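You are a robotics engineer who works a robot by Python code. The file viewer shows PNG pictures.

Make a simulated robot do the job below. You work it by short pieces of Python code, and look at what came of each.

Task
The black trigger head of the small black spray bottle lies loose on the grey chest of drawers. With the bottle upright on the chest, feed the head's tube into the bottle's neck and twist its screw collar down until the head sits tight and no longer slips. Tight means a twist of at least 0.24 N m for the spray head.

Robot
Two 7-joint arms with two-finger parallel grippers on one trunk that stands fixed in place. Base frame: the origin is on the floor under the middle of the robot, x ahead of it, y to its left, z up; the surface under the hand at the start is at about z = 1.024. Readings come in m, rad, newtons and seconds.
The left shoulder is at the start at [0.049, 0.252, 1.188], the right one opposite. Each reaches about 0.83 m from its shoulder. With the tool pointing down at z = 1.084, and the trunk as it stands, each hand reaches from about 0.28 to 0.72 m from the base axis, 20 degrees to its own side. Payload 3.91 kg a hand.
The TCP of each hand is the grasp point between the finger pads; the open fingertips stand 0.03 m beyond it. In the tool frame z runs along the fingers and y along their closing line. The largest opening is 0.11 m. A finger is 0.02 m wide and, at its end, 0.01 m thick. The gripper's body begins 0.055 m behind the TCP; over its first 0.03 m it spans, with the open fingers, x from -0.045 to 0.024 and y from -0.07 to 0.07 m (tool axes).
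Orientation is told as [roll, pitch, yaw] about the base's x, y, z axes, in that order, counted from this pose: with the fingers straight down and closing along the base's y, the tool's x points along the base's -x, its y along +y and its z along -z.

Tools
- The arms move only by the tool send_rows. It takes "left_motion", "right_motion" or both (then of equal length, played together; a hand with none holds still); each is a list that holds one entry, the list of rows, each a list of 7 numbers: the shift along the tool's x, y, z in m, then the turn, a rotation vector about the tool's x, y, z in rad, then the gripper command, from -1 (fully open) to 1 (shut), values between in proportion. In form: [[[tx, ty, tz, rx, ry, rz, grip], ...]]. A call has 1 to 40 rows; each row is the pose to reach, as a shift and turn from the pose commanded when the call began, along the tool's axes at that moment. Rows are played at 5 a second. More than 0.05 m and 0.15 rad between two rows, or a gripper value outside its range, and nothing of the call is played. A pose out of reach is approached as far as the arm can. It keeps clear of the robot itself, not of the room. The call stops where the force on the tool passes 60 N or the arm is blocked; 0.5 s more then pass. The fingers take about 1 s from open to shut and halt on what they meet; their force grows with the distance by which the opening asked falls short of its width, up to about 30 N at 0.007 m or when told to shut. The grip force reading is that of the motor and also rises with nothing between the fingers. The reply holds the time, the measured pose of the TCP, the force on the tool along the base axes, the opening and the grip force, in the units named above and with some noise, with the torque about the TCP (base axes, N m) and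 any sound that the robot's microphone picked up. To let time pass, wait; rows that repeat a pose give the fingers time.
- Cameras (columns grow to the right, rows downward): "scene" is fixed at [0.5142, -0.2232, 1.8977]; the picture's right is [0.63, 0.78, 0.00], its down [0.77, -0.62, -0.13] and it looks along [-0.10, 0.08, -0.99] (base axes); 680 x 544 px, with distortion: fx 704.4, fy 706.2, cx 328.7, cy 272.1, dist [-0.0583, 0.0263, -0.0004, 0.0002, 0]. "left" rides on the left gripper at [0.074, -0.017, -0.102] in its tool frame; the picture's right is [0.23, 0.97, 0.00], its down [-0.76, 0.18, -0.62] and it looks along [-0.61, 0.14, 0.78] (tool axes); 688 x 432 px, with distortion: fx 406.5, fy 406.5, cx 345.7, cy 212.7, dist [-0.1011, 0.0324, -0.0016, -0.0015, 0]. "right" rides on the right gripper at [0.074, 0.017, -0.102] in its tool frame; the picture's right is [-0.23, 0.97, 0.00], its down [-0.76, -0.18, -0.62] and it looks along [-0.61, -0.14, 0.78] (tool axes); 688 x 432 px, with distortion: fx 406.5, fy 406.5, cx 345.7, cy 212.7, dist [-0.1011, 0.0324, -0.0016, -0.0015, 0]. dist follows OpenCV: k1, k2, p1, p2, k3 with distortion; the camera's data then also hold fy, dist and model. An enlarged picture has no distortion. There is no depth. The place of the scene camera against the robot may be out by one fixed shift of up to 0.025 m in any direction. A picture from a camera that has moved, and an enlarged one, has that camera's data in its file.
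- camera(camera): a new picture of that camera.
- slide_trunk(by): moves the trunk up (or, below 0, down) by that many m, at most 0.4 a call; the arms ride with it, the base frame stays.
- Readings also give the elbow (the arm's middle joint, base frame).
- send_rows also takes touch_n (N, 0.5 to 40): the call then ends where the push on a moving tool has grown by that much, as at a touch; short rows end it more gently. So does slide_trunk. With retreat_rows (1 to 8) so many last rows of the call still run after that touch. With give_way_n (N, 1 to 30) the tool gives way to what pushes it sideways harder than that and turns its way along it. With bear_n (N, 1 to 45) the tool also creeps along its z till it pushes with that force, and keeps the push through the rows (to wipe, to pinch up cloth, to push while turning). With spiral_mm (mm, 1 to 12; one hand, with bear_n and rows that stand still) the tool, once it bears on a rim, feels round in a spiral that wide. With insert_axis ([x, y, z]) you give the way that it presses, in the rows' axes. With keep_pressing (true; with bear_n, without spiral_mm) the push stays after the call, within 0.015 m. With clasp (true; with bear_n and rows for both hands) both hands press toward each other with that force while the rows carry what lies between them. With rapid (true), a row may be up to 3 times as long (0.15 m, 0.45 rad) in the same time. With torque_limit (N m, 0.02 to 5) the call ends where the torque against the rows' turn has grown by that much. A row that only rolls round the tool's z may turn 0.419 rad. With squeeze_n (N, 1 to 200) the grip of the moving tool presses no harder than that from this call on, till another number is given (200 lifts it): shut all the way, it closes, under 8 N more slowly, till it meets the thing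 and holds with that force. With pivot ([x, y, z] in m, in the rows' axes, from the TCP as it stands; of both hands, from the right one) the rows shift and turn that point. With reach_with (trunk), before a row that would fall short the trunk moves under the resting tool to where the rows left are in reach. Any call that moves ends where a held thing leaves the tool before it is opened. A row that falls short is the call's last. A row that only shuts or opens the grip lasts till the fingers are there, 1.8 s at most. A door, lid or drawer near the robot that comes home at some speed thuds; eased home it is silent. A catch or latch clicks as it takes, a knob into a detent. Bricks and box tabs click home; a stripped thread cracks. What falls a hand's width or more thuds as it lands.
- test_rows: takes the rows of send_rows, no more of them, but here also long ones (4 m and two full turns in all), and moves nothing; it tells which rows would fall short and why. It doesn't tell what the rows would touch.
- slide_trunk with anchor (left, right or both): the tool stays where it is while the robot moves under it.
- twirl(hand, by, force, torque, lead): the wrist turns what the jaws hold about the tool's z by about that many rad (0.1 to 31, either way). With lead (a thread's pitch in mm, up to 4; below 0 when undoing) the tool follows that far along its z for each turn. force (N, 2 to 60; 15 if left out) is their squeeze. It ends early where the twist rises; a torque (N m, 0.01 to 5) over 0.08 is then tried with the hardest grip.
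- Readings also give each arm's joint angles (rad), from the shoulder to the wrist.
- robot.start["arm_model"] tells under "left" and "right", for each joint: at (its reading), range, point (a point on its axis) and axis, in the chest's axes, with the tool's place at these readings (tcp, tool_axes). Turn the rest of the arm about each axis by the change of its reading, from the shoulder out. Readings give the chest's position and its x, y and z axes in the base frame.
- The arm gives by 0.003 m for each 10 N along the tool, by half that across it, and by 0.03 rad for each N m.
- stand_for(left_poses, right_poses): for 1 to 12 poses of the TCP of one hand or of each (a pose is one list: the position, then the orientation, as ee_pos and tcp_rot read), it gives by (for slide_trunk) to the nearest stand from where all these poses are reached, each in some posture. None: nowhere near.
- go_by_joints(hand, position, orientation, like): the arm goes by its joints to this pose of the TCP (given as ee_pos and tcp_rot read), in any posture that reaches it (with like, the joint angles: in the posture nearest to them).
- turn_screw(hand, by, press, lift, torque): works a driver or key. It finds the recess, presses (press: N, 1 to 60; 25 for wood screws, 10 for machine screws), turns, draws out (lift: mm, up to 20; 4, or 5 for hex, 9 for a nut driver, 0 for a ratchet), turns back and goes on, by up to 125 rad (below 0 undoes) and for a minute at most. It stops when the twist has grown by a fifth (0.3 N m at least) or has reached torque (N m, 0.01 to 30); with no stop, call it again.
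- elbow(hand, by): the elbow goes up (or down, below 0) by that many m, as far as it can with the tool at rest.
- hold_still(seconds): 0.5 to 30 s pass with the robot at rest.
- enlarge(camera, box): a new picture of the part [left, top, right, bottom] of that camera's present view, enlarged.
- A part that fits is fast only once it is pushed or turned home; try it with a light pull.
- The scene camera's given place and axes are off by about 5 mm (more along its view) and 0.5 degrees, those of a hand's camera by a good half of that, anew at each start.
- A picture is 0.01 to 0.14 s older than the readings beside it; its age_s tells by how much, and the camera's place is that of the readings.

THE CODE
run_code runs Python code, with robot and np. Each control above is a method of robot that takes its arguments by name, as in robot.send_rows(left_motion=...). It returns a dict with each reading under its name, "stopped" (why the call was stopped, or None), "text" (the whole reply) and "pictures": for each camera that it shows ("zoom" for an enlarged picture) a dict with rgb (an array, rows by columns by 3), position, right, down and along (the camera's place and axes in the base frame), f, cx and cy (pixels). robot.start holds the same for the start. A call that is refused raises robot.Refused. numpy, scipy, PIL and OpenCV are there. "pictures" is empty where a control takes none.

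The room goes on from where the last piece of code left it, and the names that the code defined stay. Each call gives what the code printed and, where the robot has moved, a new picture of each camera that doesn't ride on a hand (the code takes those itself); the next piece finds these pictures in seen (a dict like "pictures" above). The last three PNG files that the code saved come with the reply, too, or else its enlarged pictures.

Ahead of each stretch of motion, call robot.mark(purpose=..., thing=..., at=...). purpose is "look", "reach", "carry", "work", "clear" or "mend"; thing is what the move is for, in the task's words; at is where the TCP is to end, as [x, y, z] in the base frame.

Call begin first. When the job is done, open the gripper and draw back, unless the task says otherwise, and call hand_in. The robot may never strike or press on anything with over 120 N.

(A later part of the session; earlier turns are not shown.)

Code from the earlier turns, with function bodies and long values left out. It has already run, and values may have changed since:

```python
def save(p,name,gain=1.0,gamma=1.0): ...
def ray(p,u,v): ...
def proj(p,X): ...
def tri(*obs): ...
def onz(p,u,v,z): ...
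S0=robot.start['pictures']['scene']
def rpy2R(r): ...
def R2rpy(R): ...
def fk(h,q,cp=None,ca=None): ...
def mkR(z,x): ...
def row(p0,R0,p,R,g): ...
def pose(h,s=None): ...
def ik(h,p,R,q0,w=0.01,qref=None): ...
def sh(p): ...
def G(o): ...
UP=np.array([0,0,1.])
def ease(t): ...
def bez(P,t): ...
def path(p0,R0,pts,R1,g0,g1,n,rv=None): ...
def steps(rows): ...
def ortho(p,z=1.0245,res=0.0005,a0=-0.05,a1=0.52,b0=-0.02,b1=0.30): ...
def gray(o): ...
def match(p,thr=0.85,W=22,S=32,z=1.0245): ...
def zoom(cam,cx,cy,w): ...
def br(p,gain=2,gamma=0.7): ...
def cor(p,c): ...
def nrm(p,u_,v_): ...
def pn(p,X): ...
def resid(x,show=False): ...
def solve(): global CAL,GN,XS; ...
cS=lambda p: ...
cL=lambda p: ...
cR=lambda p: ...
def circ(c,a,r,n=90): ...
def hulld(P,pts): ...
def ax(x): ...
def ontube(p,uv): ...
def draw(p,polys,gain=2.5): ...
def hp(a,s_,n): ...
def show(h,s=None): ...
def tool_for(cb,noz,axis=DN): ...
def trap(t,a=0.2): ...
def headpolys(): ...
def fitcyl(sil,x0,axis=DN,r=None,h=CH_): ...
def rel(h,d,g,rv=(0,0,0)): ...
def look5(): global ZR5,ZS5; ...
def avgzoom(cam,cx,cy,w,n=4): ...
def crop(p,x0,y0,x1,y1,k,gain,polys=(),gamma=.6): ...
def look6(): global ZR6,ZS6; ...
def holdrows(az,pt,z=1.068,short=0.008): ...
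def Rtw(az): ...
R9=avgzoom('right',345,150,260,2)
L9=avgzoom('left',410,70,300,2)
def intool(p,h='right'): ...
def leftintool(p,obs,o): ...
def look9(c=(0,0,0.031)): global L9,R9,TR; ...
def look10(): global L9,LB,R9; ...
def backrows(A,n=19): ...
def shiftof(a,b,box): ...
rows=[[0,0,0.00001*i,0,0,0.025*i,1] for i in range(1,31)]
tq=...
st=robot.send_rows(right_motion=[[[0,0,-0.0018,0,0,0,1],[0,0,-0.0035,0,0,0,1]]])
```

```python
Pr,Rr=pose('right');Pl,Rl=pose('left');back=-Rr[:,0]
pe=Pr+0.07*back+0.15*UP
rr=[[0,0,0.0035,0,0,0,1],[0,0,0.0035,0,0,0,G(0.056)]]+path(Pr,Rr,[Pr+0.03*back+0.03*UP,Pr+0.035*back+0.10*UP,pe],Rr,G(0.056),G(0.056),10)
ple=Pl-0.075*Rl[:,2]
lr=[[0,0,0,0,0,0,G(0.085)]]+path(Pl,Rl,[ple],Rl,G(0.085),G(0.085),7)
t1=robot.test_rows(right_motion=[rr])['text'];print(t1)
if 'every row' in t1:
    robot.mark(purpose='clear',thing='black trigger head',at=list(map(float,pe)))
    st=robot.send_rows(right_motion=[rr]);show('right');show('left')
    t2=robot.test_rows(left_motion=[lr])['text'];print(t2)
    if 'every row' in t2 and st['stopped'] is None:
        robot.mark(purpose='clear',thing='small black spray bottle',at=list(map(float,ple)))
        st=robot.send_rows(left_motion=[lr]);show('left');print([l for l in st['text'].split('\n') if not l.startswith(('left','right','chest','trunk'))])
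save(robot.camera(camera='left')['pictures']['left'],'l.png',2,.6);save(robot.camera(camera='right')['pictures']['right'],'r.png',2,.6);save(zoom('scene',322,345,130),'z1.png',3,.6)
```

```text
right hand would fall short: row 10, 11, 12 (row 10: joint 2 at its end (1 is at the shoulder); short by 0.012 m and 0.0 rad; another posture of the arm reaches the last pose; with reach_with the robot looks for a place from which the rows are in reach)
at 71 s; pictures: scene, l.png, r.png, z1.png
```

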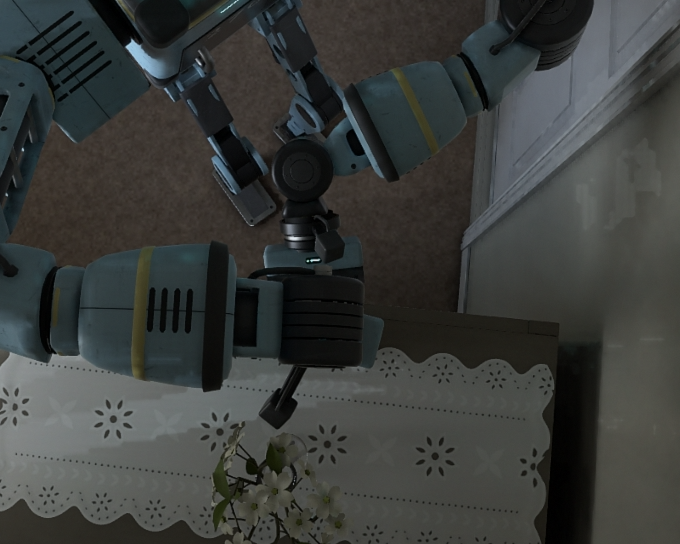

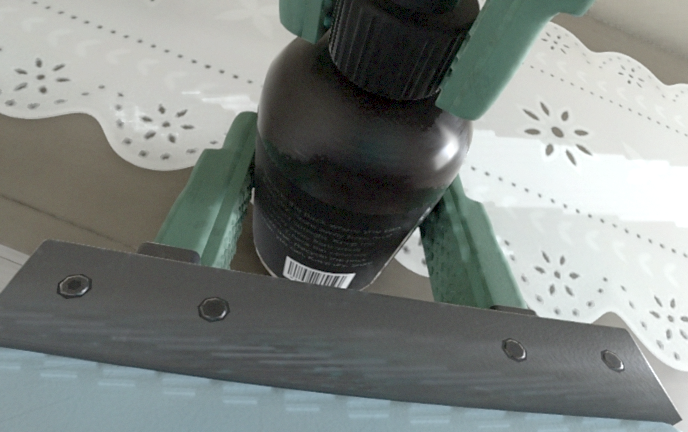

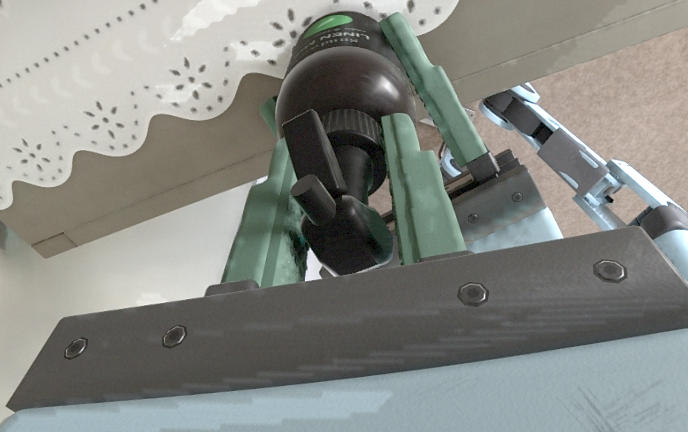

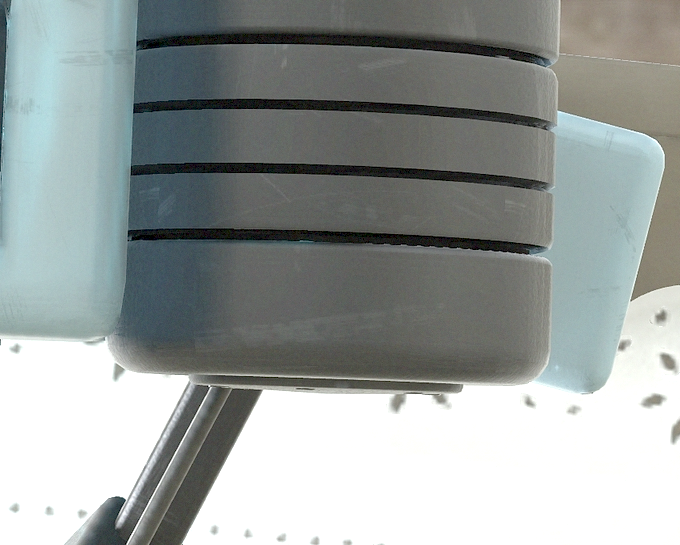

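```python
pe=np.array([0.385,-0.235,1.285])
ctrl=[Pr+0.03*back+0.03*UP,Pr+0.03*back+0.09*UP,Pr+0.03*back+0.13*UP,pe]
rr=[[0,0,0.0035,0,0,0,1],[0,0,0.0035,0,0,0,G(0.056)]]+path(Pr,Rr,ctrl,Rr,G(0.056),G(0.056),12)
print(np.round(rr,3)[:,:3].tolist())
t1=robot.test_rows(right_motion=[rr])['text'];print(t1)
if 'every row' in t1:
    robot.mark(purpose='clear',thing='black trigger head',at=list(map(float,pe)))
    st=robot.send_rows(right_motion=[rr]);show('right');show('left')
    t2=robot.test_rows(left_motion=[lr])['text'];print(t2)
    if 'every row' in t2 and st['stopped'] is None:
        robot.mark(purpose='clear',thing='small black spray bottle',at=list(map(float,ple)))
        st=robot.send_rows(left_motion=[lr]);show('left');print([l for l in st['text'].split('\n') if not l.startswith(('left','right','chest','trunk'))])
    save(robot.camera(camera='left')['pictures']['left'],'l.png',2,.6);save(robot.camera(camera='right')['pictures']['right'],'r.png',2,.6);save(zoom('scene',322,345,130),'z1.png',3,.6)
    print('flowers',shiftof(S0,robot.camera(camera='scene')['pictures']['scene'],(225,440,345,540)))
```

```text
[[0.0, 0.0, 0.004], [0.0, 0.0, 0.004], [-0.002, 0.0, -0.002], [-0.008, 0.0, -0.01], [-0.015, 0.0, -0.022], [-0.021, 0.0, -0.04], [-0.025, 0.002, -0.061], [-0.029, 0.006, -0.082], [-0.031, 0.014, -0.101], [-0.034, 0.029, -0.116], [-0.038, 0.048, -0.126], [-0.042, 0.07, -0.131], [-0.046, 0.088, -0.132], [-0.047, 0.095, -0.132]]
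every row is in reach
right stopped: None t 74.3 {'ee_pos': [0.3848, -0.2351, 1.2869], 'tcp_rot': [0.0, 0.008, 2.186], 'ft_force': [-0.4, -1.1, 0.5], 'ft_torque': [0.02, 0.01, -0.01], 'opening': 0.0561, 'finger_force': 0.0, 'joint angles': [-0.176, 2.374, 1.147, 1.813, -0.822, 1.745, 1.906], 'elbow': [0.1924, -0.462, 1.4011], "joints allow a turn about the tool's z of": [1.222, -5.061]}
left stopped: None t 74.3 {'ee_pos': [0.4804, -0.2128, 1.0714], 'tcp_rot': [-0.012, 1.203, 2.564], 'ft_force': [-0.2, 1.0, -0.5], 'ft_torque': [0.01, -0.04, -0.03], 'opening': 0.0583, 'finger_force': 22.0, 'joint angles': [1.984, -0.122, -1.752, 1.702, -2.798, 1.21, 1.637], 'elbow': [0.3772, 0.1826, 1.1989]}
every row is in reach
left stopped: None t 76.7 {'ee_pos': [0.421, -0.1758, 1.0998], 'tcp_rot': [-0.012, 1.203, 2.564], 'ft_force': [0.0, 0.4, 0.3], 'ft_torque': [0.03, 0.0, -0.01], 'opening': 0.0852, 'finger_force': 0.1, 'joint angles': [2.04, -0.054, -1.702, 1.986, -2.756, 1.414, 1.682], 'elbow': [0.3775, 0.2057, 1.2172], "joints allow a turn about the tool's z of": [1.222, -1.571]}
['clock: 76.7']
flowers ((-0.021876099224201084, 0.012677457278719828), 0.9799844048023224)
at 77 s; pictures: scene, l.png, r.png, z1.png
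```

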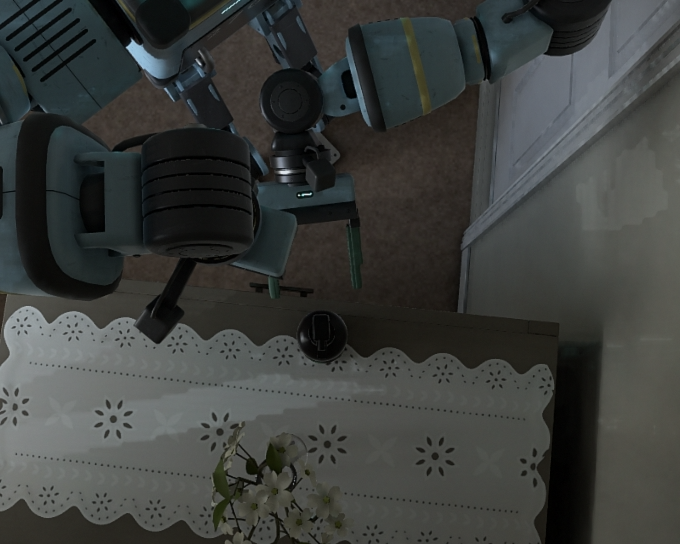

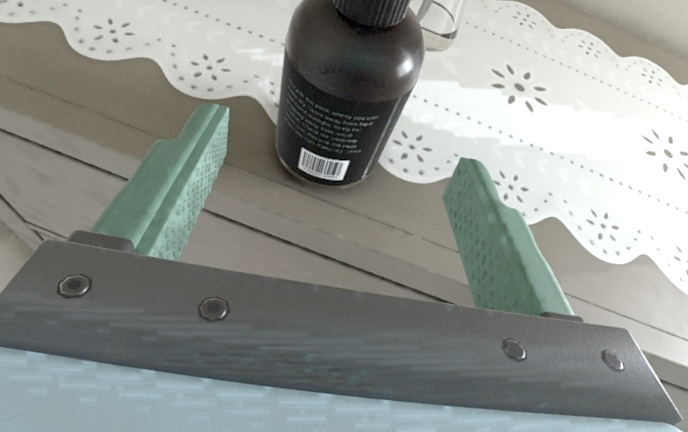

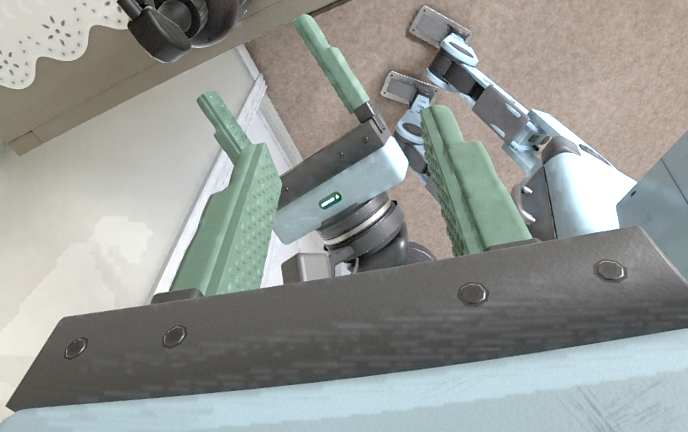

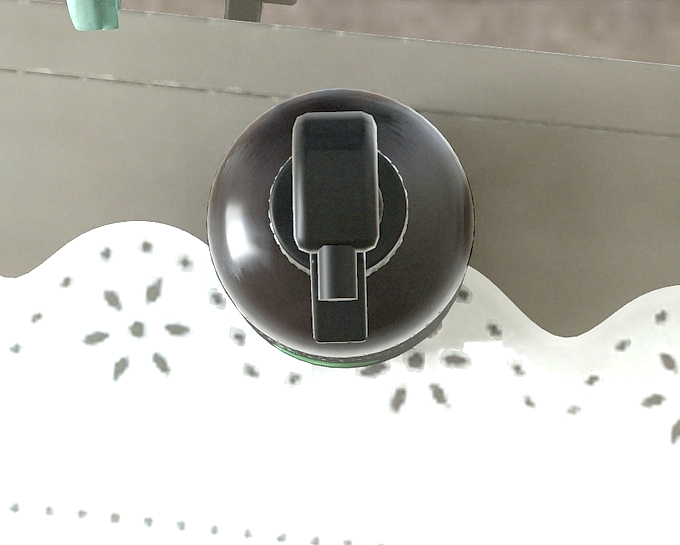

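Request:
hand_in()

```text
Handed in.
```

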